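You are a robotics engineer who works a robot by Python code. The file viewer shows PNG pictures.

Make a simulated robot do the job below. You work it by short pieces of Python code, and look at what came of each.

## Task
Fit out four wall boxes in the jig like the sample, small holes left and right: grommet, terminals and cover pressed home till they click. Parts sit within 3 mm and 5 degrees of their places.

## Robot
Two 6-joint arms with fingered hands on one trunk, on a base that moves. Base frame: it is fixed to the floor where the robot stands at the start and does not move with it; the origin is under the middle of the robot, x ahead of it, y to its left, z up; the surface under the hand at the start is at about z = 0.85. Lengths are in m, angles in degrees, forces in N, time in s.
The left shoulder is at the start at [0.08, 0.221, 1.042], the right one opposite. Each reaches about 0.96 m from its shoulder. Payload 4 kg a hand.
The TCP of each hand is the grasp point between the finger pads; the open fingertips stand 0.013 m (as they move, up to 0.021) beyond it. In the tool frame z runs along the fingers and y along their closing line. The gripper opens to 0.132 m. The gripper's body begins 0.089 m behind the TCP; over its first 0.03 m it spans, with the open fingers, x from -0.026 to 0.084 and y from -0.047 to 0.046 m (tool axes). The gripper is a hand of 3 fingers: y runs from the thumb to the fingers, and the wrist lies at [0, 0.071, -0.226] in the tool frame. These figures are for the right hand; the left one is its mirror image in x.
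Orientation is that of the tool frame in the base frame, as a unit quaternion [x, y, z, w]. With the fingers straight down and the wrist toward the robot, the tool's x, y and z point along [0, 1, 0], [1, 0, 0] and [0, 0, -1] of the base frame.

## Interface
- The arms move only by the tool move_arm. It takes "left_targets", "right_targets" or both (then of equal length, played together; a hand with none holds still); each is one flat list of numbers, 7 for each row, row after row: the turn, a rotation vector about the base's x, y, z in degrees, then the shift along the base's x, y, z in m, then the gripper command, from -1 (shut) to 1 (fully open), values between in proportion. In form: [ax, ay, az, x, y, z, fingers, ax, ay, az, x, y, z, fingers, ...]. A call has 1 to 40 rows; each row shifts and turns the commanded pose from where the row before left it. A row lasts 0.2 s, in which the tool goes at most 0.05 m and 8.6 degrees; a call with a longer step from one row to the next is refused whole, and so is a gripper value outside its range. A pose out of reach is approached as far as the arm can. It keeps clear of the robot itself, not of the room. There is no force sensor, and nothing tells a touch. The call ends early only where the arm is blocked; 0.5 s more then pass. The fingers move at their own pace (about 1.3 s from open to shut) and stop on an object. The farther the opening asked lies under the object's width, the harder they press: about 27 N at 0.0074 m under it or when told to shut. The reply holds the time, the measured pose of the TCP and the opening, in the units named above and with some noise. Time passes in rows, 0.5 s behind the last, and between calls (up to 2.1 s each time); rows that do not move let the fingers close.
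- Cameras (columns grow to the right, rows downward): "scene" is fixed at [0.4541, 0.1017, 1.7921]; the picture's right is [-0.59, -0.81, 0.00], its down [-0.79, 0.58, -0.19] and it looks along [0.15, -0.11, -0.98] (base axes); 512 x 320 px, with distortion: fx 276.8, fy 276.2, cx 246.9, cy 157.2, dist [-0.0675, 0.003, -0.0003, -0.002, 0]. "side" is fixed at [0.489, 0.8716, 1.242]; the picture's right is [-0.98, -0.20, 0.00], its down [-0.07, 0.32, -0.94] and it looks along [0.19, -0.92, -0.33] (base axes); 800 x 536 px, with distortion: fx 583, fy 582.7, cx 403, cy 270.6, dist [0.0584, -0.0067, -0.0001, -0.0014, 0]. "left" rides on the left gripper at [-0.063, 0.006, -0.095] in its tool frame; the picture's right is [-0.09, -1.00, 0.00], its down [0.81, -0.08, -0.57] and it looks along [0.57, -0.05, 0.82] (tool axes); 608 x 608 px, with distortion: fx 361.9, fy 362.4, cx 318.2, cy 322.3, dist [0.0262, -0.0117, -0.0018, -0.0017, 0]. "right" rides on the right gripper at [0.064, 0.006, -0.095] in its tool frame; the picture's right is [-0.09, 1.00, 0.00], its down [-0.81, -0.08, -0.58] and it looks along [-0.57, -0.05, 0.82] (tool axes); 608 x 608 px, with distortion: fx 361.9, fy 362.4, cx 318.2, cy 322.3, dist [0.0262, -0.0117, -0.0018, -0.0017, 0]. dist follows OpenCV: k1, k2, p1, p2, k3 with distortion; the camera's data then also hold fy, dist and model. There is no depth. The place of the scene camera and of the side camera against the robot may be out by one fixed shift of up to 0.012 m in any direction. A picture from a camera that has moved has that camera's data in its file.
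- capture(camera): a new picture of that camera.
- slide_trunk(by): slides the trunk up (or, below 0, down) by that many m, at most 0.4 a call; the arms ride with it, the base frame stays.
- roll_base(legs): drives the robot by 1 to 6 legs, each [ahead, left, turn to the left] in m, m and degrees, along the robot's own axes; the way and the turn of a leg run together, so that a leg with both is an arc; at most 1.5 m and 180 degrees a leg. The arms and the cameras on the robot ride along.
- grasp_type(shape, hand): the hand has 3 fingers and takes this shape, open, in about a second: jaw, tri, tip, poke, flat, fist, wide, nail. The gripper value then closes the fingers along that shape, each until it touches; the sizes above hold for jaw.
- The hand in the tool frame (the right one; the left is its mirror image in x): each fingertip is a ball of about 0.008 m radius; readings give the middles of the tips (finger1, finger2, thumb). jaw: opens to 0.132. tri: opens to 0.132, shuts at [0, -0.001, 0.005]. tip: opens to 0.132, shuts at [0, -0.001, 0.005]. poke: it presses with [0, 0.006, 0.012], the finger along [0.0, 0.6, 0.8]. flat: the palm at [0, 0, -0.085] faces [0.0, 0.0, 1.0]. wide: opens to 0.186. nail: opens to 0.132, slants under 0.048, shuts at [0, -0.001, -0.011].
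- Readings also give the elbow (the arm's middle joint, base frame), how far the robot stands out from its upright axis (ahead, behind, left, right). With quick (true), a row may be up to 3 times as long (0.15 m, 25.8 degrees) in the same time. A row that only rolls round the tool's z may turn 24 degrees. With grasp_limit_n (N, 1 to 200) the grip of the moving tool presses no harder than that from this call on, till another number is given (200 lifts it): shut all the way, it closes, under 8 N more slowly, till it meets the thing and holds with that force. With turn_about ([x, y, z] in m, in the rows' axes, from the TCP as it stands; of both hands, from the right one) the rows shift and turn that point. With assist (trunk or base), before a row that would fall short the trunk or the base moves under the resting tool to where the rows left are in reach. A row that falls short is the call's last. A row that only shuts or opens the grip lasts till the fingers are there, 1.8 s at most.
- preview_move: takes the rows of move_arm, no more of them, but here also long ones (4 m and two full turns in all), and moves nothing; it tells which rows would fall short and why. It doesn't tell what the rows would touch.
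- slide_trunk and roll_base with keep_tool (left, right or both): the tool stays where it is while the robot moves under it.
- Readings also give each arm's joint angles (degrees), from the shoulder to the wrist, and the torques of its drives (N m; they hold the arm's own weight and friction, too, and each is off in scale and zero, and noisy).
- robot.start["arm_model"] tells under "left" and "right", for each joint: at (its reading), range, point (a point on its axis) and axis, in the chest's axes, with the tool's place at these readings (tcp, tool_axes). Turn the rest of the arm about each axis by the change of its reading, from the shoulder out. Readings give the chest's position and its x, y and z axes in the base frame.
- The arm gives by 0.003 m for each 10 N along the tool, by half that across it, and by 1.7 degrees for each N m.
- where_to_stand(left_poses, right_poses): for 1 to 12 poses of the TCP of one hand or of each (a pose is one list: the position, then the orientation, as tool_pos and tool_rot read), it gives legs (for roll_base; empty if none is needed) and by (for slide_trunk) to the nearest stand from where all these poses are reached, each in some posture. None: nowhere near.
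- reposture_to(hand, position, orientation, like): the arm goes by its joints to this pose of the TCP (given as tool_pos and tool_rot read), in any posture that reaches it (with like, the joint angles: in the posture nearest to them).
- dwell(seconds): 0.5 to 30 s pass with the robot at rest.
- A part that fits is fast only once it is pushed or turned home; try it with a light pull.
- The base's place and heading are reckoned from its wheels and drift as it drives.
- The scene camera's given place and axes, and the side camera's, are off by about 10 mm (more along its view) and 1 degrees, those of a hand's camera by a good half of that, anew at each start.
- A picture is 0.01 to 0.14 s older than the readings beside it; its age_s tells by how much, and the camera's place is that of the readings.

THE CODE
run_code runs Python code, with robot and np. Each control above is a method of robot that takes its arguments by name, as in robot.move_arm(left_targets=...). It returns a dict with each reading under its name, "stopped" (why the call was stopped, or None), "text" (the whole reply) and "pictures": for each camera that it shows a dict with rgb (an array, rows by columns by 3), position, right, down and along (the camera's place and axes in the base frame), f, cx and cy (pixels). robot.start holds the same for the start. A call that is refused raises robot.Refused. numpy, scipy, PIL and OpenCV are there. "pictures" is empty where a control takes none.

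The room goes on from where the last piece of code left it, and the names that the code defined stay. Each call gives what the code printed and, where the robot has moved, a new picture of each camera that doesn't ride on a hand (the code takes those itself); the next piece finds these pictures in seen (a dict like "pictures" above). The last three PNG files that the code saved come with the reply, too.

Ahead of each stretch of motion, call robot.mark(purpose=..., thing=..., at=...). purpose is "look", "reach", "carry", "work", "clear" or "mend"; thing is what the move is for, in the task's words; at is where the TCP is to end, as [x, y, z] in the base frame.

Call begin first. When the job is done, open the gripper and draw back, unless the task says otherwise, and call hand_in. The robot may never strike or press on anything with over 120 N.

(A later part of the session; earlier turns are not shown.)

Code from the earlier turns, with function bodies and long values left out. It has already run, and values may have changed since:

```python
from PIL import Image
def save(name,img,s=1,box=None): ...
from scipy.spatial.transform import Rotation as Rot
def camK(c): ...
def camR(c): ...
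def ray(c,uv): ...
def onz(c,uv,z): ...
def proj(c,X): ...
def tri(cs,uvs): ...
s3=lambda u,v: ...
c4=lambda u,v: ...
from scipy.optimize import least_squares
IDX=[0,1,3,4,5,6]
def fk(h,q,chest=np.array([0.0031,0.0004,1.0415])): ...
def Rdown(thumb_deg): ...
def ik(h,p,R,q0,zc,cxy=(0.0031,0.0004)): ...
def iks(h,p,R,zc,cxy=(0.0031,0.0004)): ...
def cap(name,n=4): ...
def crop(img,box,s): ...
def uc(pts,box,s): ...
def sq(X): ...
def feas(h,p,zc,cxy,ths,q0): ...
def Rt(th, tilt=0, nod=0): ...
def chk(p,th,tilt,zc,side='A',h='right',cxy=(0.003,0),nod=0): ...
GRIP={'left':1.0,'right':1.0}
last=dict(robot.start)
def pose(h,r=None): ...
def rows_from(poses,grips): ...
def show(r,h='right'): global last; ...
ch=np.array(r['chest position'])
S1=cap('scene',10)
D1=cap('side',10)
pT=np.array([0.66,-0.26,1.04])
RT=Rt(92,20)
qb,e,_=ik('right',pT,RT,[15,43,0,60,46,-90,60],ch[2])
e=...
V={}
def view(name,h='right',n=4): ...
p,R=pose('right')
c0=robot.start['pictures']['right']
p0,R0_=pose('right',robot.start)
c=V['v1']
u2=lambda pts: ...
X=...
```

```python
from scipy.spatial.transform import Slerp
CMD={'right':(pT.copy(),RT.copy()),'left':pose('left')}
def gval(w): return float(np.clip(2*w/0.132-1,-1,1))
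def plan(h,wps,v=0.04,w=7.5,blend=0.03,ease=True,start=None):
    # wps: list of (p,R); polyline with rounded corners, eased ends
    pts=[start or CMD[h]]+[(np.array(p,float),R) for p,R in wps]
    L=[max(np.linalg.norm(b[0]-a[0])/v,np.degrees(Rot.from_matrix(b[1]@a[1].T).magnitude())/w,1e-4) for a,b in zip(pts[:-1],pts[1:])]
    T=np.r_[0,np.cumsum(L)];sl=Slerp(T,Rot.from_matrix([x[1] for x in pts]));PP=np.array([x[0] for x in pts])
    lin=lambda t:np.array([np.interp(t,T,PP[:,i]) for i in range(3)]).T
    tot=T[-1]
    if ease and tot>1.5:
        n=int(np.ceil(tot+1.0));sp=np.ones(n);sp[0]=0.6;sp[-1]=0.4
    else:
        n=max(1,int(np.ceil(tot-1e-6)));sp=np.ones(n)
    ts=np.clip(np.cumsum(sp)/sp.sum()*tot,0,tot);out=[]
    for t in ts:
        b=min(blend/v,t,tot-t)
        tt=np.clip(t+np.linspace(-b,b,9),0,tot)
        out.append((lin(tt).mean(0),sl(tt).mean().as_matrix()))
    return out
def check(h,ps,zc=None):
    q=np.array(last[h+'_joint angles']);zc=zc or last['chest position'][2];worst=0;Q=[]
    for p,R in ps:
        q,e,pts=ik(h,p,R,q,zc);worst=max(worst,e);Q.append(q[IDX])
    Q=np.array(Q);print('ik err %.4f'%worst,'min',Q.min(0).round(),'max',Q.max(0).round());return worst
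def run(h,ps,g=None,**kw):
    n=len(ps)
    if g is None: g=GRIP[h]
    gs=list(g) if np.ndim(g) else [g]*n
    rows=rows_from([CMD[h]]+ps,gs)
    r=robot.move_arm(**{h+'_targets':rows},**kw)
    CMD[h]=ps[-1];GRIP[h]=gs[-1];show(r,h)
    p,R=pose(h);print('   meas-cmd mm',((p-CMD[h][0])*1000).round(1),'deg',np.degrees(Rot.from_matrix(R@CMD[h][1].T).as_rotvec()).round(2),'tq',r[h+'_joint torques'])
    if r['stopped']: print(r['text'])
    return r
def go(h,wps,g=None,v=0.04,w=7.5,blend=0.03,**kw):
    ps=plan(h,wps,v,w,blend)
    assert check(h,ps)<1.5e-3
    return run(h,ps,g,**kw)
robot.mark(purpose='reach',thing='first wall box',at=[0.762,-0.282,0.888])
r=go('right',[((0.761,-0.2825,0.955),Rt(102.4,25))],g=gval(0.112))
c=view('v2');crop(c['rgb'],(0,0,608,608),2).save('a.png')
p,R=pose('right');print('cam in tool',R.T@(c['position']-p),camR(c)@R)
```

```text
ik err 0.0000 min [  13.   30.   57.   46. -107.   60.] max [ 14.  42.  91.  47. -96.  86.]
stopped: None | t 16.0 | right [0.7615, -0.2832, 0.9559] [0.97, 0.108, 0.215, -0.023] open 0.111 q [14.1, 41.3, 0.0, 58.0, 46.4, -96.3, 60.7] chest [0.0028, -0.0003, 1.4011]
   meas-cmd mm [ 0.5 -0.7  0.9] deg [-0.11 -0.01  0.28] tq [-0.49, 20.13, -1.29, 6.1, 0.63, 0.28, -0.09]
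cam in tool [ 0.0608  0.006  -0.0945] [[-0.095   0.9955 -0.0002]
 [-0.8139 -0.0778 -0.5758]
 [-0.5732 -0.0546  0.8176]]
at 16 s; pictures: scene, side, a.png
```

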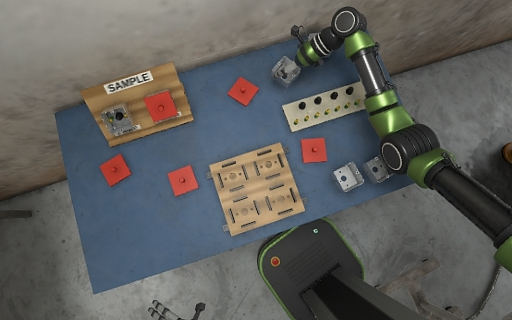

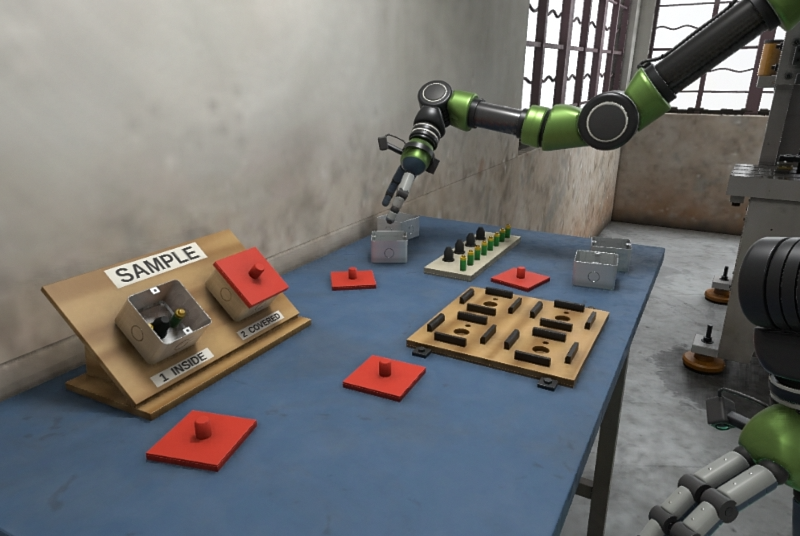

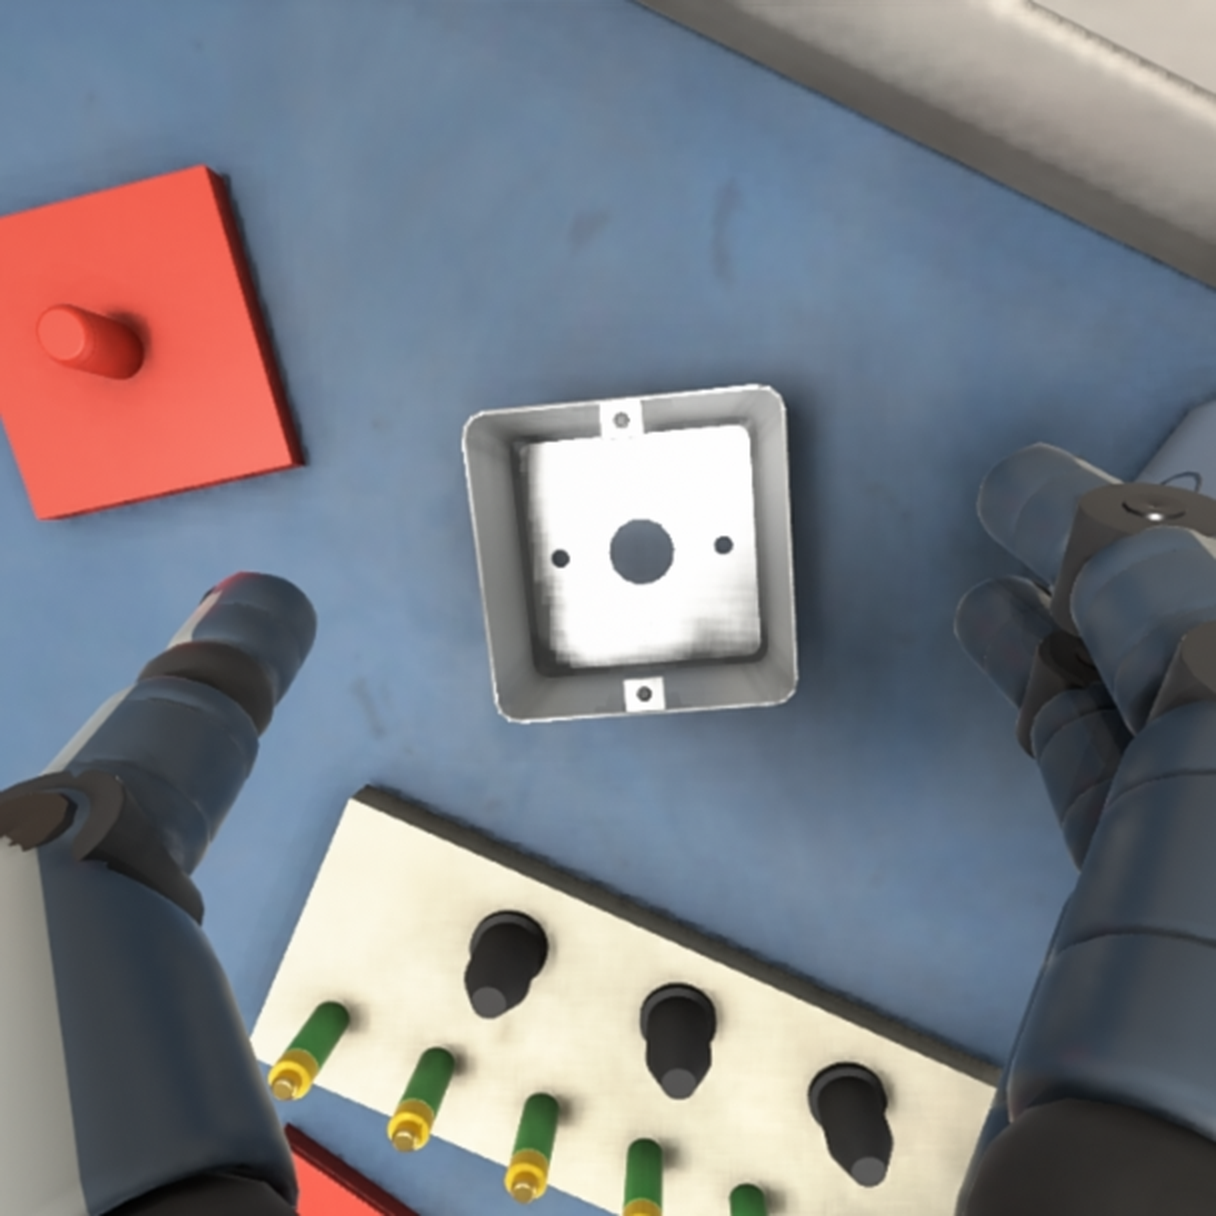

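```python
from scipy.ndimage import map_coordinates, gaussian_filter
def samp(img,uv):
    uv=np.asarray(uv);sh=uv.shape[:-1];f=uv.reshape(-1,2)
    return np.stack([map_coordinates(img[...,k],[f[:,1],f[:,0]],order=1,mode='nearest') for k in range(3)],-1).reshape(*sh,3)
def edges(img,uv,nrm,rng,sign=0,wt=None):
    # strongest edge along the normals, subpixel; sign: +1 brighter along the normal, -1 darker, 0 any colour change
    ts=np.arange(-rng-1.5,rng+1.51,0.25)
    tan=np.c_[-nrm[:,1],nrm[:,0]]
    Pf=sum(samp(img,uv[:,None]+k*tan[:,None]+ts[None,:,None]*nrm[:,None]) for k in(-0.6,0,0.6))/3
    from scipy.ndimage import gaussian_filter1d
    G=gaussian_filter1d(Pf,2.4,axis=1,order=1)*4
    if wt is not None: g=G@np.asarray(wt,float)
    elif sign: g=sign*G.mean(2)
    else: g=np.linalg.norm(G,axis=2)/1.73
    gi=g[:,6:-6];i=gi.argmax(1)+6;k=np.arange(len(uv))
    a,b,c_=g[k,i-1],g[k,i],g[k,i+1];den=a-2*b+c_
    off=np.where(den<-1e-9,0.5*(a-c_)/np.minimum(den,-1e-9),0)
    t=ts[i]+0.25*np.clip(off,-1,1)
    ok=(i>6)&(i<len(ts)-7)
    return uv+t[:,None]*nrm,np.where(ok,b,0)
def blob(c,uv,r,sign=0,wt=None):
    img=c['rgb'];ctr=np.array(uv,float);a=np.linspace(0,2*np.pi,40,endpoint=False);n=np.c_[np.cos(a),np.sin(a)]
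    rad=np.full(40,float(r));B=np.c_[np.ones(40),np.cos(a),np.sin(a),np.cos(2*a),np.sin(2*a)]
    for it in range(5):
        E,s=edges(img,ctr+rad[:,None]*n,n,max(1.5,0.4*r) if it<2 else 1.25,sign,wt)
        rr=np.linalg.norm(E-ctr,axis=1);w=(s>0.2*np.median(s))*1.0+1e-3
        for j in range(4):
            x=np.linalg.lstsq(B*w[:,None],rr*w,rcond=None)[0];res=rr-B@x;w=((s>0.2*np.median(s))+1e-3)/np.sqrt(1+(res/0.3)**2)
        ctr=ctr+x[1:3];x[1:3]=0;rad=B@x
    return ctr,x[0],float(np.median(np.abs(res)))
OBS={}
def addblob(v,name,uv2,r2,sign=0,wt=None):
    ctr,r,res=blob(V[v],u2([uv2])[0],r2/2,sign,wt);OBS[(v,name)]=ctr
    print(v,name,ctr.round(2),'moved',(ctr-u2([uv2])[0]).round(1),'r %.2f res %.2f'%(r,res))
for n,a,r_,b,r2 in[('b1_hL',(628,248),8,(560,558),9),('b1_hC',(692,227),28,(641,551),32),('b1_hR',(758,206),8,(723,545),9),('b1_lF',(670,60),7,(621,420),8),('b1_lN',(723,292),6,(644,693),8)]:
    addblob('v1',n,a,r_,1);addblob('v2',n,b,r2,1)
for n,a,r_,b,r2 in[('g1',(644,592),13,(489,1002),16),('g2',(797,629),13,(679,1083),15),('g3',(954,670),13,(869,1171),16)]:
    addblob('v1',n,a,r_,-1);addblob('v2',n,b,r2,-1)
def addpt(v,name,uv2): OBS[(v,name)]=u2([uv2])[0]
for n,a,b in[('trayFL',(503,482),(351,799)),('c2a',(409,210),(294,463)),('c2b',(227,298),(39,517))]:
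    addpt('v1',n,a);addpt('v2',n,b)
for n in sorted({k[1] for k in OBS}):
    print(n,*tri([V['v1'],V['v2']],[OBS[('v1',n)],OBS[('v2',n)]]))
```

```text
v1 b1_hL [313.86 124.08] moved [0.1 0.3] r 3.79 res 0.02
v2 b1_hL [279.78 278.84] moved [0.  0.1] r 4.40 res 0.04
v1 b1_hC [345.95 113.35] moved [0.2 0.1] r 14.00 res 0.09
v2 b1_hC [320.37 275.37] moved [0.1 0.1] r 16.10 res 0.09
v1 b1_hR [378.6  102.72] moved [-0.1 -0. ] r 3.95 res 0.04
v2 b1_hR [361.31 272.11] moved [ 0.1 -0.1] r 4.51 res 0.05
v1 b1_lF [334.73  29.71] moved [-0. -0.] r 3.31 res 0.03
v2 b1_lF [310.3  209.68] moved [ 0.  -0.1] r 3.90 res 0.05
v1 b1_lN [361.28 145.7 ] moved [ 0. -0.] r 2.77 res 0.07
v2 b1_lN [321.75 346.54] moved [-0.   0.3] r 3.65 res 0.06
v1 g1 [321.16 295.85] moved [-0.6  0.1] r 6.64 res 0.05
v2 g1 [244.33 499.48] moved [ 0.1 -1.3] r 7.13 res 0.17
v1 g2 [398.09 313.72] moved [-0.2 -0.5] r 6.46 res 0.07
v2 g2 [338.91 539.07] moved [-0.3 -2.2] r 6.42 res 0.19
v1 g3 [476.28 334.39] moved [-0.5 -0.4] r 6.32 res 0.11
v2 g3 [433.71 584.1 ] moved [-0.5 -1.1] r 6.88 res 0.13
b1_hC [ 0.7652 -0.2812  0.8449] [1.7609792043784094, 2.161196717509139]
b1_hL [ 0.7596 -0.2568  0.8451] [1.754749749189618, 2.1607358676268293]
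b1_hR [ 0.7706 -0.3056  0.8442] [1.7621266563683222, 2.1433303054219826]
b1_lF [ 0.7967 -0.2738  0.8944] [2.2330482488670125, 2.876484473100416]
b1_lN [ 0.7335 -0.2879  0.8936] [2.2159179201012247, 2.8782817009899464]
c2a [ 0.7762 -0.1769  0.8504] [2.412634149376394, 2.9680769050542377]
c2b [ 0.7501 -0.1046  0.8538] [2.771711628081339, 3.5639154039780085]
g1 [ 0.6353 -0.2566  0.8825] [1.9622094942830595, 2.576413111960129]
g2 [ 0.6187 -0.3137  0.8822] [2.1337720330365357, 2.782425947072524]
g3 [ 0.6002 -0.3719  0.8839] [2.0930725065406395, 2.744063408624923]
trayFL [ 0.6774 -0.2025  0.8564] [1.8682235922379873, 2.3951634507849375]
at 16 s; pictures: none, as the robot has not moved
```

```python
from PIL import ImageDraw
def overlay(c,curves,box,s,name,pts=None):
    im=crop(c['rgb'],box,s);d=ImageDraw.Draw(im);f=lambda uv:(np.asarray(uv)-box[:2]+.5)*s-.5
    for cv_ in curves:
        col='red'
        if isinstance(cv_,tuple): cv_,col=cv_
        for x,y in f(cv_): d.ellipse([x-1,y-1,x+1,y+1],fill=col)
    if name: im.save(name)
    return im
def ball(c,X,r,n=60):
    d=X-c['position'];L=np.linalg.norm(d);d=d/L;a=np.cross(d,[0.3,0.2,1]);a/=np.linalg.norm(a);b=np.cross(d,a);t=np.linspace(0,2*np.pi,n)
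    return X-d*r*r/L+r*np.sqrt(1-r*r/L/L)*(np.outer(np.cos(t),a)+np.outer(np.sin(t),b))
CN=np.array([0.064,0.006,-0.095])
RN=np.mean([camR(V[k])@V[k]['tool'][1] for k in V],0);U,_,Vt=np.linalg.svd(RN);RN=U@Vt
def toolcam(c,pos=CN,R=None):
    R=RN if R is None else R
    d=dict(c);d['position']=pos;d['right'],d['down'],d['along']=R;return d
tc=toolcam(V['v2'])
overlay(tc,[proj(tc,ball(tc,np.array(t),0.008)) for t in V['v2']['read']['right_fingertips']],np.array([60,180,608,400]),2.8,'a.png')
print(V['v2']['read']['right_fingertips'])
```

```text
[[0.0122, 0.0639, 0.0052], [-0.0124, 0.0643, 0.0054], [0.0, -0.0655, 0.0045]]
at 16 s; pictures: a.png
```

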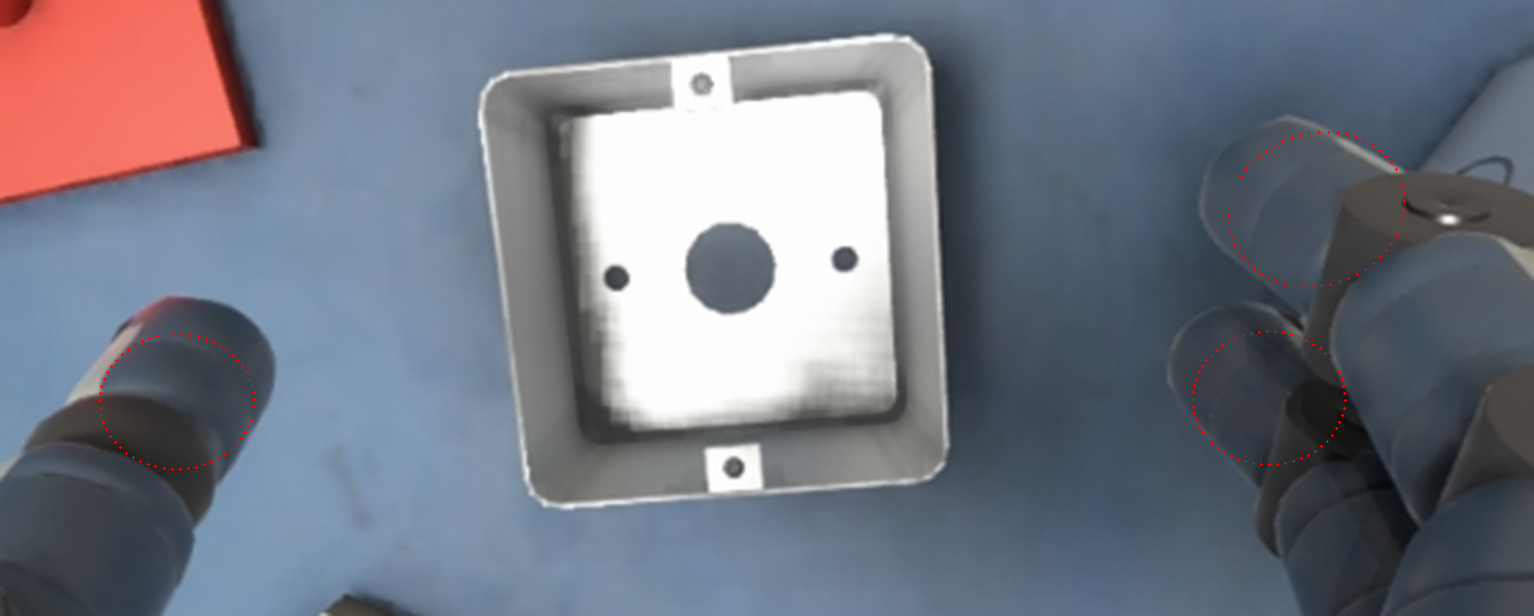

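```python
robot.mark(purpose='reach',thing='first wall box',at=[0.7615,-0.280,0.887])
r=go('right',[((0.7615,-0.280,0.887),Rt(102.6,25))],v=0.03,g=gval(0.104))
c=view('v3');a=crop(c['rgb'],(0,0,608,608),1.3)
r=run('right',[CMD['right']],g=gval(0.064));print(r['right_fingertips'])
c=view('v4');b=crop(c['rgb'],(0,0,608,608),1.3)
def side_by(ims,name):
    W=sum(i.width for i in ims);H=max(i.height for i in ims);o=Image.new('RGB',(W,H));x=0
    for i in ims: o.paste(i,(x,0));x+=i.width
    o.save(name)
side_by([a,b],'a.png')
```

```text
ik err 0.0000 min [ 14.  41.  43.  46. -94.  51.] max [ 14.  43.  55.  46. -87.  59.]
stopped: None | t 17.3 | right [0.763, -0.2792, 0.8866] [0.97, 0.108, 0.215, -0.023] open 0.1052 q [13.8, 42.5, 0.0, 44.1, 46.1, -87.3, 51.7] chest [0.004, -0.0, 1.4011]
   meas-cmd mm [ 1.5  0.8 -0.4] deg [-0.11 -0.01  0.08] tq [0.22, 19.9, -1.07, 6.1, 0.68, 0.22, -0.13]
stopped: None | t 18.7 | right [0.7629, -0.2794, 0.8863] [0.97, 0.107, 0.215, -0.022] open 0.0684 q [13.8, 42.5, 0.0, 44.1, 46.1, -87.2, 51.7] chest [0.004, -0.0001, 1.4011]
   meas-cmd mm [ 1.4  0.6 -0.7] deg [-0.19 -0.02 -0.05] tq [0.25, 19.91, -1.23, 6.37, 0.81, 0.13, -0.11]
[[0.0121, 0.0435, 0.0054], [-0.0122, 0.0422, 0.0039], [-0.0001, -0.0429, 0.0039]]
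at 19 s; pictures: scene, side, a.png
```

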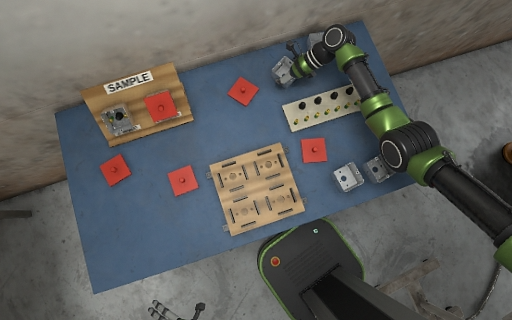

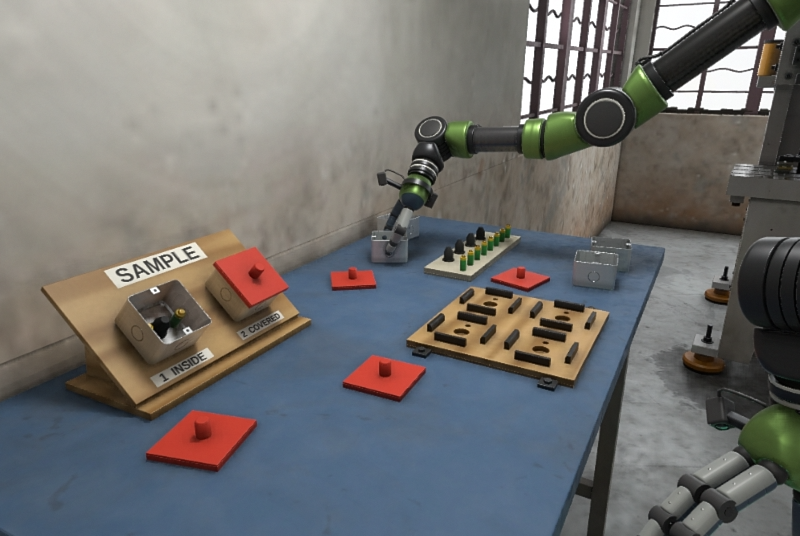

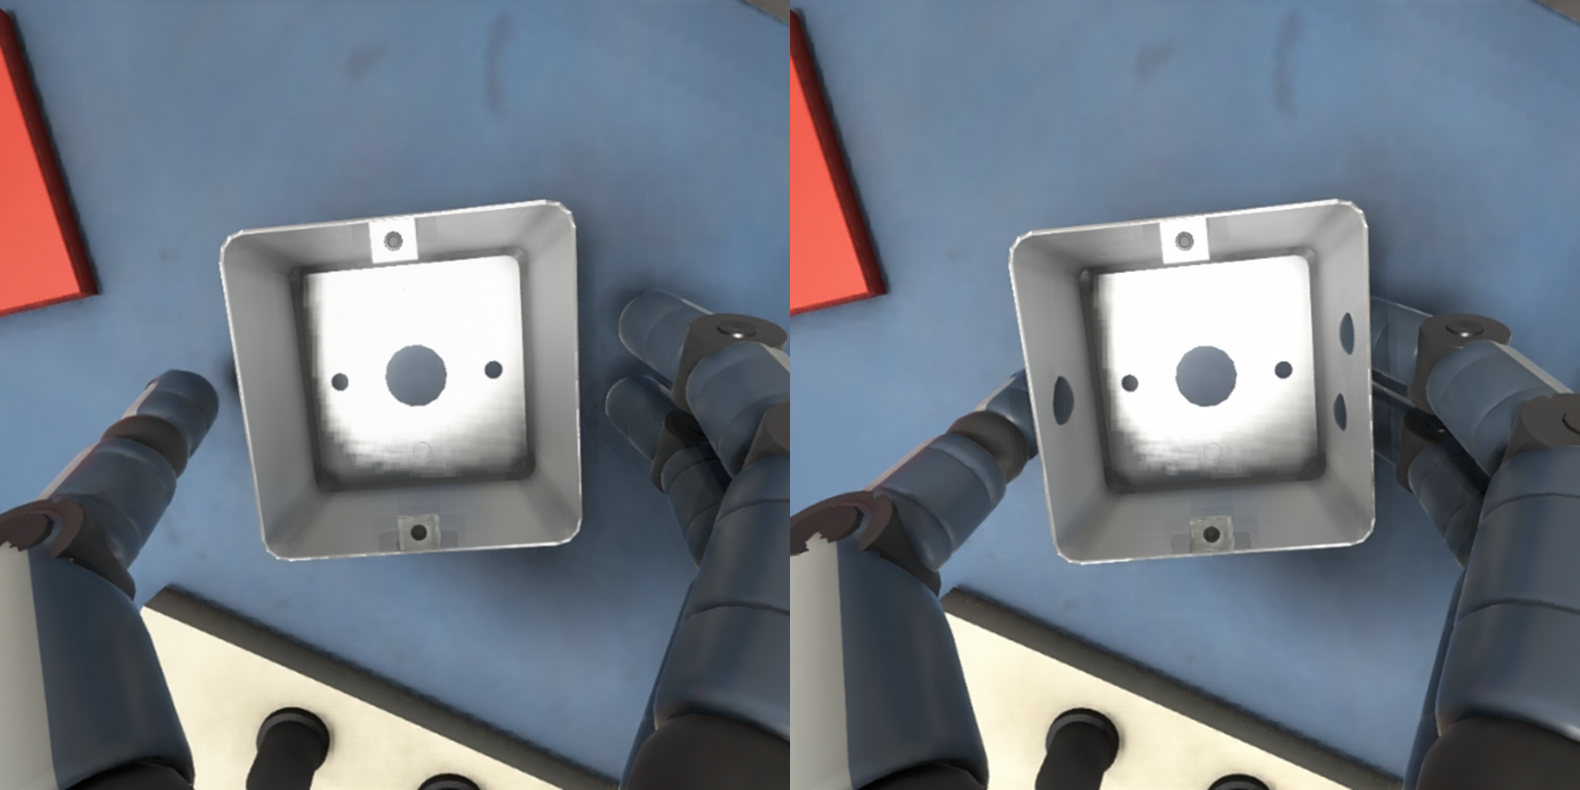

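```python
robot.mark(purpose='carry',thing='first wall box',at=[0.575,0.08,0.90])
r=go('right',[((0.7615,-0.280,0.955),Rt(102.6,25)),((0.60,0.0,0.985),Rt(80,25))])
c=view('v5');crop(c['rgb'],(0,0,608,608),2).save('a.png');print(r['right_fingertips'])
```

```text
ik err 0.0000 min [-22.  15.  49.  22. -95.  55.] max [ 14.  42. 106.  46. -80. 117.]
stopped: None | t 22.1 | right [0.6002, 0.0014, 0.9846] [0.973, -0.083, 0.216, 0.017] open 0.0691 q [-22.0, 14.7, 0.0, 105.9, 22.6, -79.7, 116.7] chest [0.0033, 0.0002, 1.4016]
   meas-cmd mm [ 0.2  1.4 -0.4] deg [ 0.15 -0.05  0.28] tq [0.47, 12.97, -1.49, 7.94, 0.36, 0.72, -0.19]
[[0.0121, 0.0435, 0.0054], [-0.0122, 0.0422, 0.0039], [-0.0001, -0.0429, 0.0039]]
at 22 s; pictures: scene, side, a.png
```

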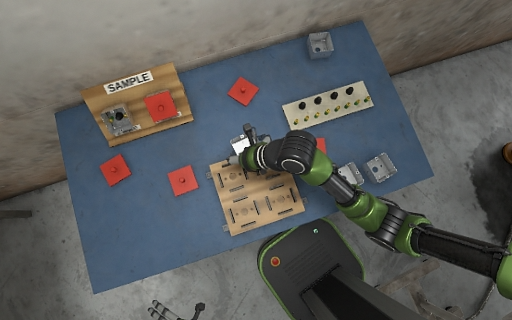

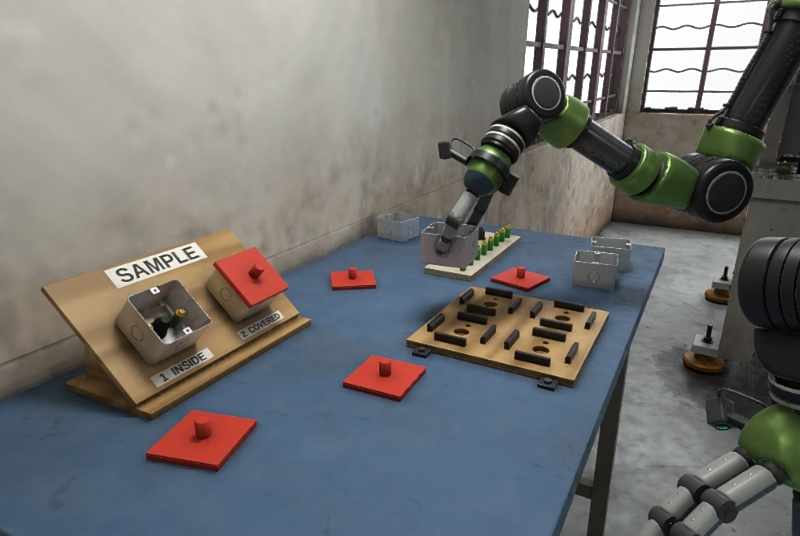

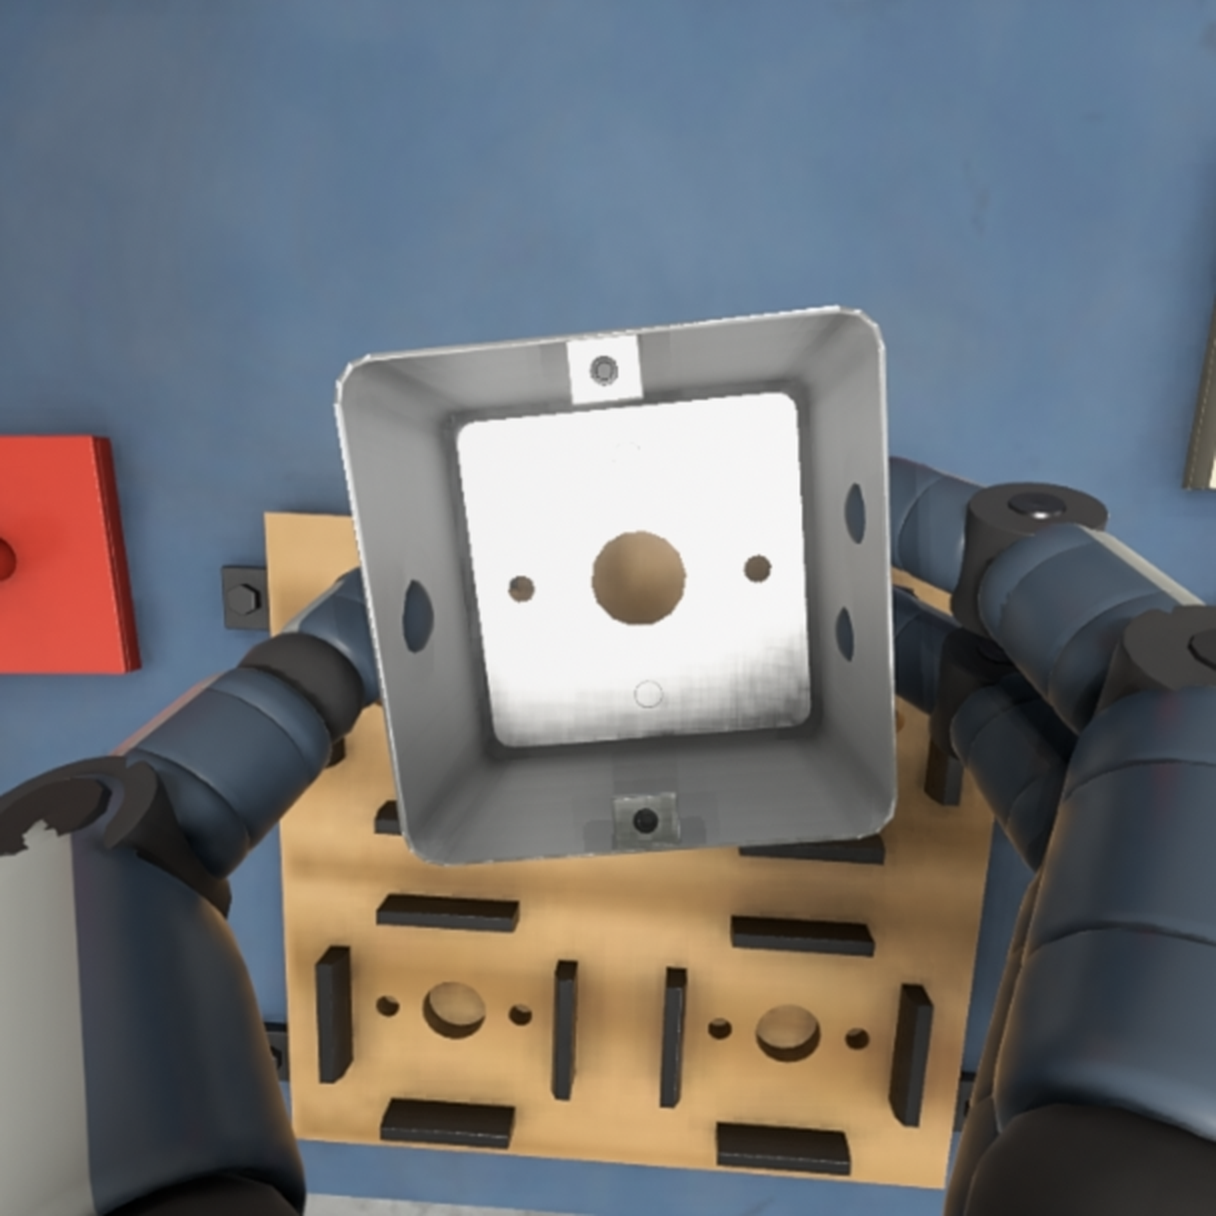

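```python
V['S']=S1;V['D']=D1
k=2/1.3
for n,a,r_ in[('b1_hL',(340,382),9),('b1_hC',(416,375),30),('b1_hR',(493,369),9),('b1_lF',(392,241),9),('b1_lN',(418,532),8)]:
    addblob('v3',n,(a[0]*k,a[1]*k),r_*k,1)
for n,a,r_ in[('NL_hL',(387,1006),10),('NL_hR',(520,1015),10),('NR_hL',(720,1028),10),('NR_hR',(857,1038),10)]:
    addblob('v5',n,a,r_,1)
side_by([crop(V['v5']['rgb'],(130,430,310,590),4.5),crop(V['v5']['rgb'],(310,440,490,600),4.5)],'a.png')
crop(S1['rgb'],(200,135,315,245),10).save('b.png')
crop(D1['rgb'],(400,280,620,395),7).save('c.png')
```

```text
v3 b1_hL [261.26 293.54] moved [-0.  -0.1] r 6.55 res 0.05
v3 b1_hC [319.77 288.65] moved [0.  0.4] r 23.46 res 0.13
v3 b1_hR [379.35 284.13] moved [0.4 0.5] r 6.78 res 0.05
v3 b1_lF [302.29 185.17] moved [1. 0.] r 7.24 res 0.06
v3 b1_lN [321.89 409.42] moved [0.6 0.4] r 6.11 res 0.03
v5 NL_hL [193.3  502.68] moved [ 0.  -0.1] r 5.26 res 0.05
v5 NL_hR [259.77 506.99] moved [ 0.  -0.3] r 5.44 res 0.05
v5 NR_hL [359.47 513.89] moved [-0.3  0.1] r 5.53 res 0.07
v5 NR_hR [428.14 518.98] moved [-0.1  0.2] r 5.60 res 0.06
at 22 s; pictures: a.png, b.png, c.png
```

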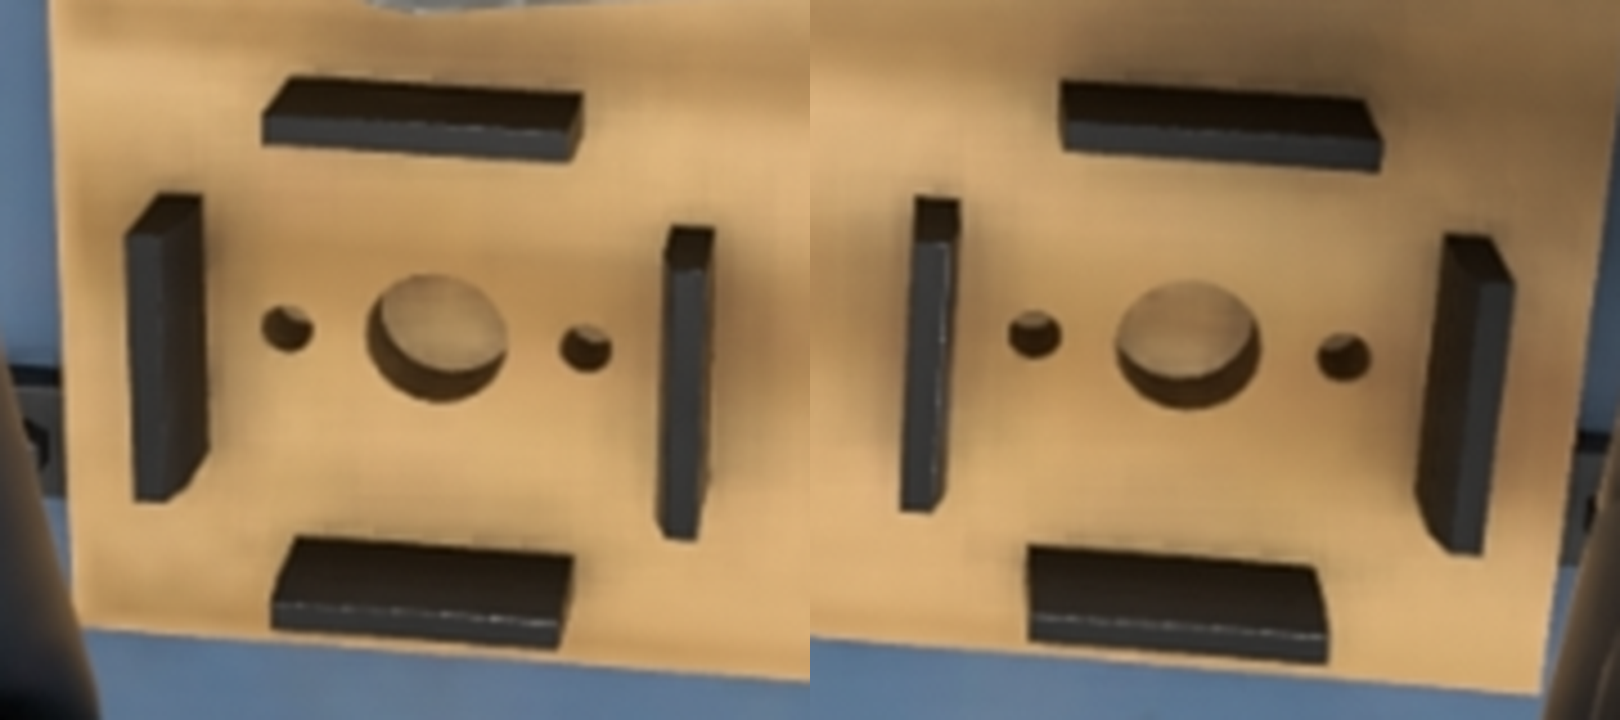

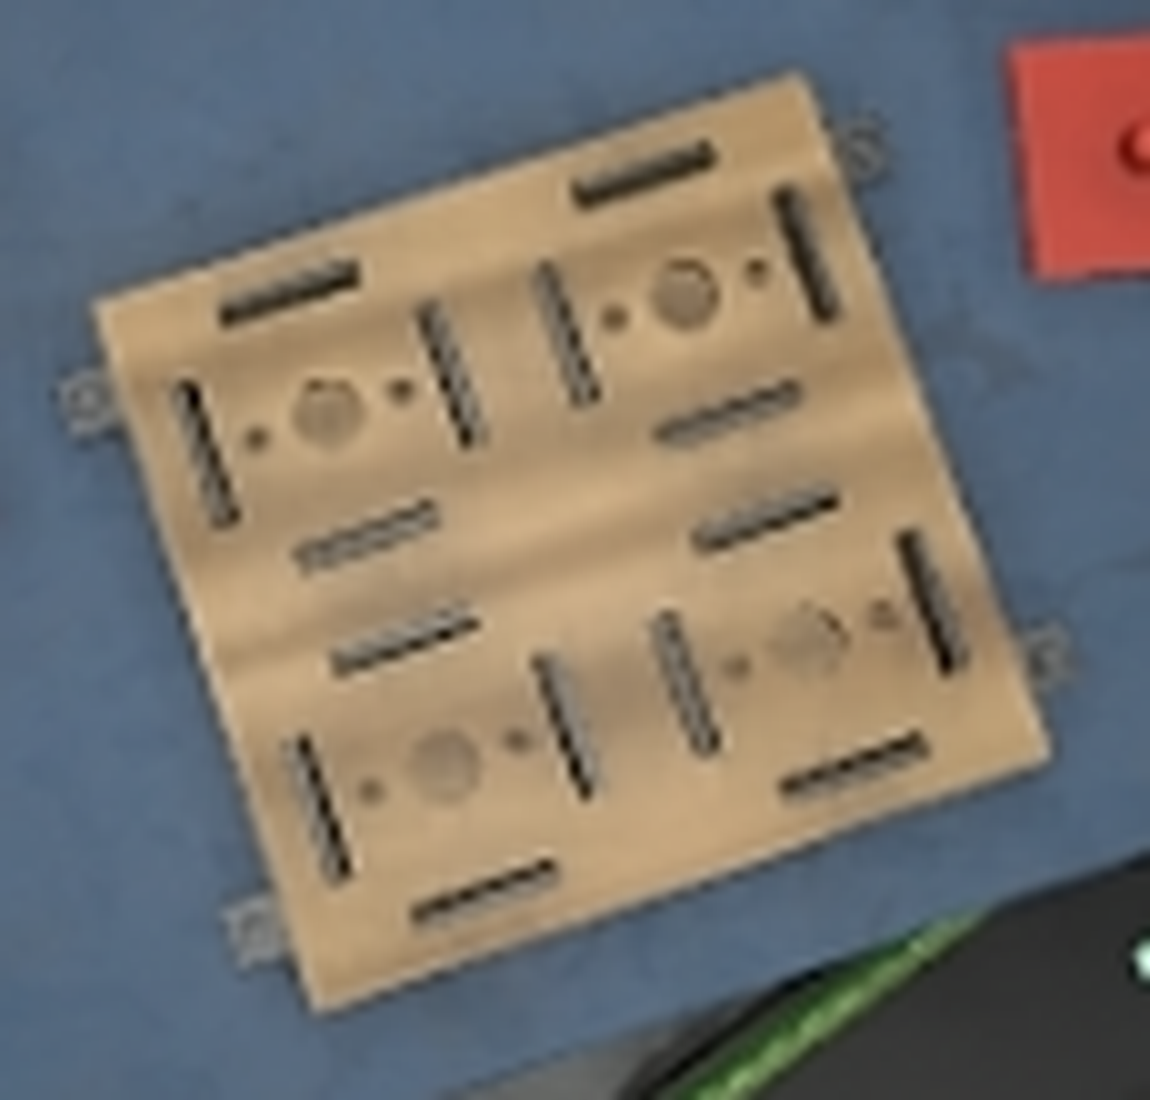

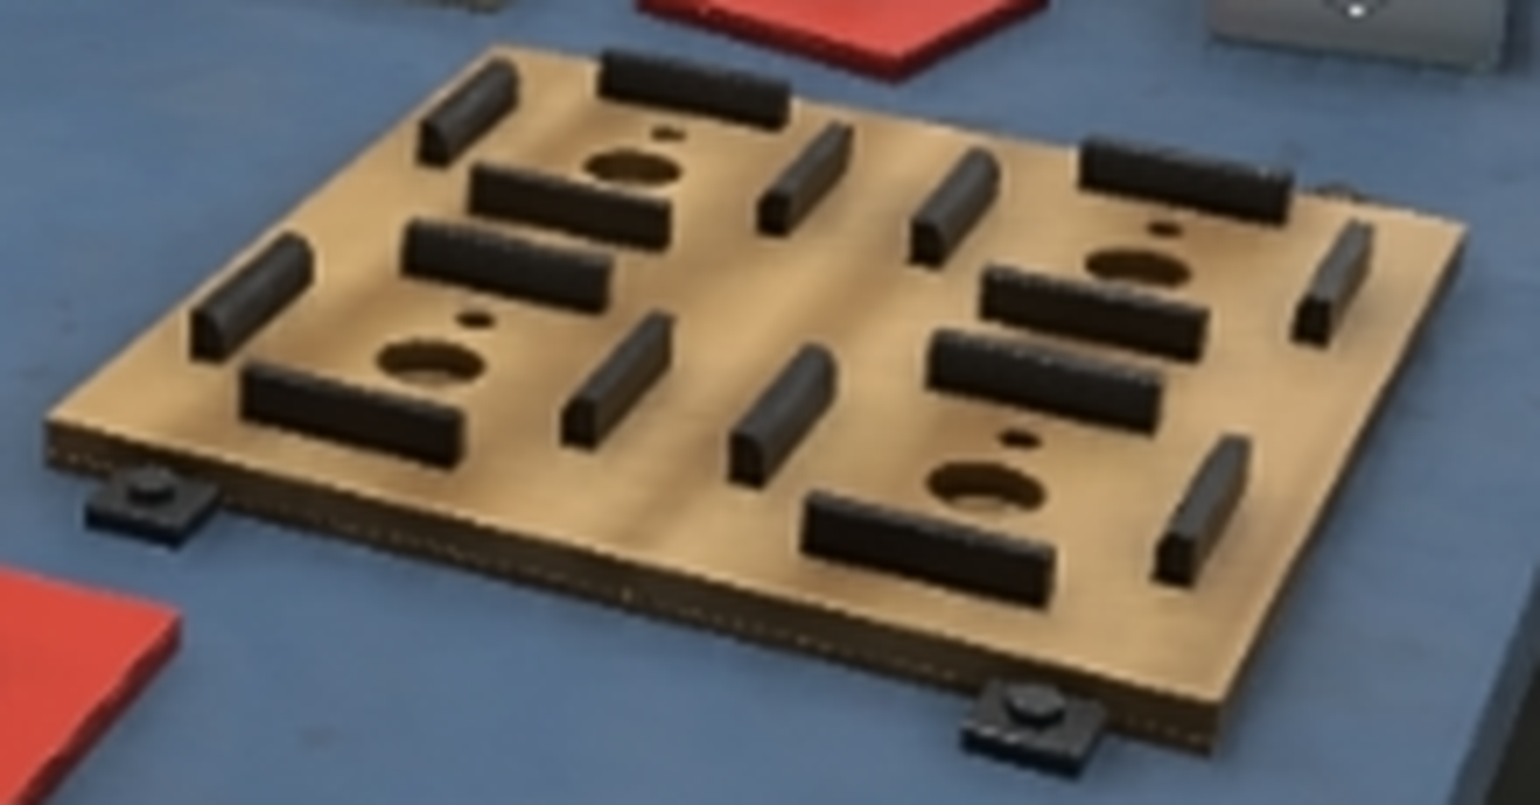

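```python
SIG={}
def addc(v,name,uv,box,s,sig=None):
    OBS[(v,name)]=uc([uv],box,s)[0]
    if sig: SIG[(v,name)]=sig
for n,a in dict(FL_hL=(257,438),FL_hC=(329,413),FL_hR=(401,390),FR_hL=(614,318),FR_hC=(686,294),FR_hR=(757,271),NL_hL=(372,791),NL_hC=(445,766),NL_hR=(517,741),NR_hL=(737,666),NR_hC=(810,641),NR_hR=(883,616),
   jFL=(90,304),jFR=(797,69),jNR=(1053,757),jNL=(316,1016)).items(): addc('S',n,a,(200,135),10,0.2 if n[0]!='j' else 0.4)
for n,a in dict(FL_hC=(431,363),FL_hR=(475,319),FR_hC=(633,167),FR_hR=(667,133),NL_hC=(987,488),NL_hR=(1019,438),NR_hC=(1138,268),NR_hR=(1164,228),jFL=(45,418),jNL=(1222,704),jNR=(1469,228),jFR=(495,44)).items(): addc('D',n,a,(400,280),7,0.25 if n[0]!='j' else 0.5)
for n,a in dict(jFL=(264,512),jNL=(295,1139),jNR=(945,1190)).items(): addc('v5',n,a,(0,0),2,0.7)
addc('v5','NL_hC',(437,338),(130,430),4.5,0.3);addc('v5','NR_hC',(1189-810,345),(310,440),4.5,0.3)
addblob('v1','FR_hR',(239,824),9,1)
addc('v1','trayNL',(459,711),(0,0),2,0.6);SIG[('v1','trayFL')]=SIG[('v2','trayFL')]=0.6
for v in('v1','v2'):
    for n in('c2a','c2b'): SIG[(v,n)]=1.0
for n in('g1','g2','g3'): SIG[('v2',n)]=1.0
addc('D','trayFL',(38,527),(420,215),10,0.5);addc('D','trayNL',(515,611),(420,215),10,0.5);addc('D','trayNR',(1010,210),(420,215),10,0.5)
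addc('S','trayFL',(535,686),(215,20),8,0.4);addc('S','trayNL',(618,900),(215,20),8,0.4);addc('S','trayNR',(1274,686),(215,20),8,0.4)
addc('S','b1_hC',(556,451),(215,20),8,0.3);addc('S','b2_hC',(822,238),(215,20),8,0.3);addblob('v1','b2_hC',(1163,142),30,1)
for n,a in dict(c3a=(497,779),c3b=(650,857),c3c=(573,990),c3d=(423,918)).items():
    if n in('c3c','c3d'): addc('v1',n,a,(0,0),2,0.7)
addc('S','c3c',(373,358),(290,125),10,0.4);addc('S','c3d',(134,382),(290,125),10,0.5);addc('D','c3c',(1301,618),(420,215),10,0.5);addc('D','c3d',(1083,738),(420,215),10,0.5)
HE={'right':np.zeros(6),'left':np.zeros(6),'S':np.zeros(6),'D':np.zeros(6)}
def corr(c,e):
    # e: shift (m) and turn (rad) in the camera's own axes
    M=camR(c);d=dict(c);d['position']=np.asarray(c['position'])+e[:3]@M
    d['right'],d['down'],d['along']=Rot.from_rotvec(e[3:]).as_matrix().T@M;return d
def kind(v): return v if v in('S','D') else ('left' if v.startswith('L') else 'right')
JP=np.array([0.50,0.035,0.862,np.radians(-17),0.06,0.062,0.025,0.122,0.122])
def jigpt(n,J):
    ax=np.array([np.cos(J[3]),np.sin(J[3]),0]);ay=np.array([-ax[1],ax[0],0])
    if n[0]=='j': return J[:3]+(1 if n[1]=='F' else -1)*J[7]*ax+(1 if n[2]=='L' else -1)*J[8]*ay
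    return J[:3]+(1 if n[0]=='F' else -1)*J[4]*ax+((1 if n[1]=='L' else -1)*J[5]+{'L':1,'C':0,'R':-1}[n[4]]*J[6])*ay
isj=lambda n:n[0]=='j' or n[:4] in('FL_h','FR_h','NL_h','NR_h')
PT={};DV={}
def BA(sp=0.0004,sr=0.002,verbose=True,extra=None):
    global JP
    from collections import Counter
    cnt=Counter(n for v,n in OBS)
    names=sorted(n for n in cnt if not isj(n) and cnt[n]>1)
    views=sorted({v for v,n in OBS});hv=[v for v in views if kind(v) in('left','right')]
    for n in names:
        if n not in PT:
            vs=[v for v in views if (v,n) in OBS];PT[n]=tri([corr(V[v],HE[kind(v)]) for v in vs],[OBS[(v,n)] for v in vs])[0]
    ks=['right','left','S','D']
    x0=np.concatenate([HE[k] for k in ks]+[JP]+[DV.get(v,np.zeros(6)) for v in hv]+[PT[n] for n in names])
    by={v:[n for (w,n) in OBS if w==v and(isj(n) or n in names)] for v in views}
    def un(x):
        he={k:x[6*i:6*i+6] for i,k in enumerate(ks)};J=x[24:33];o=33
        dv={v:x[o+6*i:o+6*i+6] for i,v in enumerate(hv)};o+=6*len(hv)
        return he,J,dv,{n:x[o+3*i:o+3*i+3] for i,n in enumerate(names)}
    def f(x,det=False):
        he,J,dv,pt=un(x);res=[];D_={}
        for v in views:
            if not by[v]: continue
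            c=corr(V[v],he[kind(v)]+dv.get(v,0))
            e=proj(c,[jigpt(n,J) if isj(n) else pt[n] for n in by[v]])-np.array([OBS[(v,n)] for n in by[v]])
            D_[v]=e;e=e/np.array([SIG.get((v,n),0.2) for n in by[v]])[:,None]
            e=e.ravel();res.append(e/(1+(e/3)**2)**.25)
        for k in ks: res.append(he[k]/(np.r_[[.005]*3,[.01]*3] if k in('left','right') else np.r_[[.015]*3,[.02]*3]))
        for v in hv: res.append(dv[v]/np.r_[[sp]*3,[sr]*3])
        if extra: res.append(extra(he,J,pt))
        return D_ if det else np.concatenate(res)
    r=least_squares(f,x0,x_scale=0.001,method='lm')
    he,JP,dv,pt=un(r.x);HE.update(he);DV.update(dv);PT.update(pt)
    sd=np.sqrt(np.diag(np.linalg.inv(r.jac.T@r.jac)))
    print('cost',round(2*r.cost,1),'dof',len(r.fun)-len(x0))
    for i,k in enumerate(ks): print(k,(HE[k][:3]*1000).round(2),np.degrees(HE[k][3:]).round(2),'sd',(sd[6*i:6*i+3]*1000).round(2),np.degrees(sd[6*i+3:6*i+6]).round(2))
    print('jig',JP,round(np.degrees(JP[3]),2),'sd',sd[24:33])
    if verbose:
        for v,e in f(r.x,True).items():
            print(v,(dv[v][:3]*1000).round(2) if v in dv else '',np.degrees(dv[v][3:]).round(2) if v in dv else '','rms %.2f'%np.sqrt((e**2).mean()),[(n,x.round(1).tolist()) for n,x in zip(by[v],e) if np.abs(x).max()>3*SIG.get((v,n),0.2)])
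BA()
for n in PT: print(n,PT[n])
```

```text
v1 FR_hR [119.16 411.8 ] moved [-0.1  0.1] r 4.13 res 0.09
v1 b2_hC [581.09  71.27] moved [-0.2  0.5] r 15.09 res 0.11
cost 33.3 dof 105
right [ 3.79  5.96 -3.27] [ 0.09 -0.53 -0.24] sd [3.26 3.22 4.34] [0.18 0.18 0.26]
left [0. 0. 0.] [0. 0. 0.] sd [5. 5. 5.] [0.57 0.57 0.57]
S [-5.5  13.94 25.43] [ 0.43  0.25 -1.04] sd [9.2  6.71 5.68] [0.37 0.55 0.27]
D [-9.96  6.44 -2.21] [-0.04  0.29 -0.3 ] sd [4.52 4.92 5.86] [0.12 0.25 0.14]
jig [ 0.4923  0.0352  0.8594 -0.2899  0.0603  0.0623  0.0251  0.121   0.1254] -16.61 sd [0.0036 0.0037 0.0046 0.0045 0.0003 0.0003 0.0002 0.0007 0.0007]
D   rms 0.19 []
S   rms 0.15 []
v1 [-0.31 -0.01 -0.06] [ 0.02 -0.06  0.01] rms 0.17 []
v2 [0.13 0.07 0.07] [ 0.05  0.05 -0.06] rms 0.19 []
v3 [ 0.11 -0.09  0.09] [-0.02 -0.02  0.  ] rms 0.03 []
v5 [ 0.09  0.07 -0.12] [-0.04  0.01  0.03] rms 0.23 []
b1_hC [ 0.761  -0.2825  0.8481]
b1_hL [ 0.7553 -0.258   0.848 ]
b1_hR [ 0.7664 -0.307   0.848 ]
b1_lF [ 0.7926 -0.2755  0.8974]
b1_lN [ 0.7291 -0.2898  0.8972]
b2_hC [ 0.7648 -0.4291  0.8838]
c2a [ 0.772  -0.1769  0.8527]
c2b [ 0.7454 -0.1041  0.8574]
c3c [ 0.4285 -0.2127  0.8554]
c3d [ 0.4693 -0.1425  0.8536]
g1 [ 0.6303 -0.2585  0.8858]
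g2 [ 0.6139 -0.316   0.8851]
g3 [ 0.5955 -0.3743  0.8862]
trayFL [ 0.6723 -0.2034  0.8592]
trayNL [ 0.5759 -0.174   0.8587]
trayNR [ 0.4864 -0.4734  0.8605]
at 22 s; pictures: none, as the robot has not moved
```

```python
for k_ in[('S','b2_hC'),('v1','b2_hC')]: OBS.pop(k_)
PT.pop('b2_hC')
def C(v): return corr(V[v],HE[kind(v)]+DV.get(v,0))
HO,LO,LH=0.0251,0.0325,0.0492
def boxmodel(): return {'hL':np.array([0,HO,0]),'hC':np.zeros(3),'hR':np.array([0,-HO,0]),'lF':np.array([LO,0,LH]),'lN':np.array([-LO,0,LH])}
BR={'hL':.00275,'hC':.01,'hR':.00275,'lF':.002,'lN':.002}
def Rz(a): return Rot.from_euler('z',a,degrees=True).as_matrix()
def eul(R): return Rot.from_matrix(R).as_euler('ZYX',degrees=True).round(2)
def boxfit(v,p0,R0,use=('hL','hC','hR','lF','lN'),verbose=True):
    c=C(v);M=boxmodel();uv={}
    for n in use:
        X=p0+R0@M[n];u=proj(c,X)[0];r_=BR[n]*362/((X-c['position'])@c['along'])
        u,r1,res=blob(c,u,r_,1);uv[n]=u
        if res>0.25 or abs(r1/r_-1)>0.25: print('  poor',n,round(r1,2),round(r_,2),round(res,2))
    def f(x):
        R=Rot.from_rotvec(x[3:]).as_matrix()@R0
        return (proj(c,[p0+x[:3]+R@M[n] for n in use])-np.array([uv[n] for n in use])).ravel()
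    r=least_squares(f,np.zeros(6),x_scale=1e-3);R=Rot.from_rotvec(r.x[3:]).as_matrix()@R0
    if verbose: print(v,'box',p0+r.x[:3],'yaw,pitch,roll',eul(R),'rms %.2f'%np.sqrt(np.mean(r.fun**2)))
    return p0+r.x[:3],R,uv
def incam(v,p,R): c=C(v);M=camR(c);return M@(p-c['position']),M@R
def fromcam(v,pc,Rc): c=C(v);M=camR(c);return c['position']+M.T@pc,M.T@Rc
b=boxfit('v3',PT['b1_hC'],Rz(12.7));b4=boxfit('v4',*b[:2]);held=incam('v4',*b4[:2])
b5=boxfit('v5',*fromcam('v5',*held));held=incam('v5',*b5[:2])
def retarget(h,pn,Rn,pd,Rd,off=np.array([0.001,0.003,0.001])):
    dR=Rd@Rn.T;p,R=CMD[h];return pd+dR@(p-off-pn)+off,dR@R
JY=np.degrees(JP[3]);nest=jigpt('FL_hC',JP);print(nest)
tg=retarget('right',*b5[:2],nest+[0,0,0.026],Rz(JY));print(tg[0],eul(tg[1]@Rt(90,25).T))
r=go('right',[(tg[0]+[0,0,0.025],tg[1]),tg])
c=view('v6');crop(c['rgb'],(0,0,608,608),2).save('a.png')
b6=boxfit('v6',*fromcam('v6',*held))
```

```text
v3 box [ 0.7609 -0.2825  0.8483] yaw,pitch,roll [12.72 -0.12  0.15] rms 0.09
v4 box [ 0.7607 -0.2827  0.8488] yaw,pitch,roll [13.01 -0.18  0.61] rms 0.17
v5 box [ 0.5986 -0.0011  0.9478] yaw,pitch,roll [-9.27 -0.19  0.76] rms 0.15
[0.5679 0.0777 0.8594]
[0.5693 0.0792 0.9225] [-17.34   0.18  -0.76]
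ik err 0.0000 min [-35.  14.  96.   9. -77. 121.] max [-25.  14. 105.  19. -65. 133.]
stopped: None | t 23.4 | right [0.571, 0.0788, 0.922] [0.966, -0.146, 0.211, 0.039] open 0.0691 q [-34.7, 13.9, 0.0, 96.3, 8.7, -65.7, 132.4] chest [0.0033, 0.0003, 1.4016]
   meas-cmd mm [ 1.7 -0.4 -0.5] deg [-0.01  0.07 -0.02] tq [0.45, 13.3, -1.33, 8.01, 0.13, 0.78, -0.18]
v6 box [0.5682 0.0763 0.8859] yaw,pitch,roll [-16.93   0.21  -0.13] rms 0.15
at 23 s; pictures: scene, side, a.png
```

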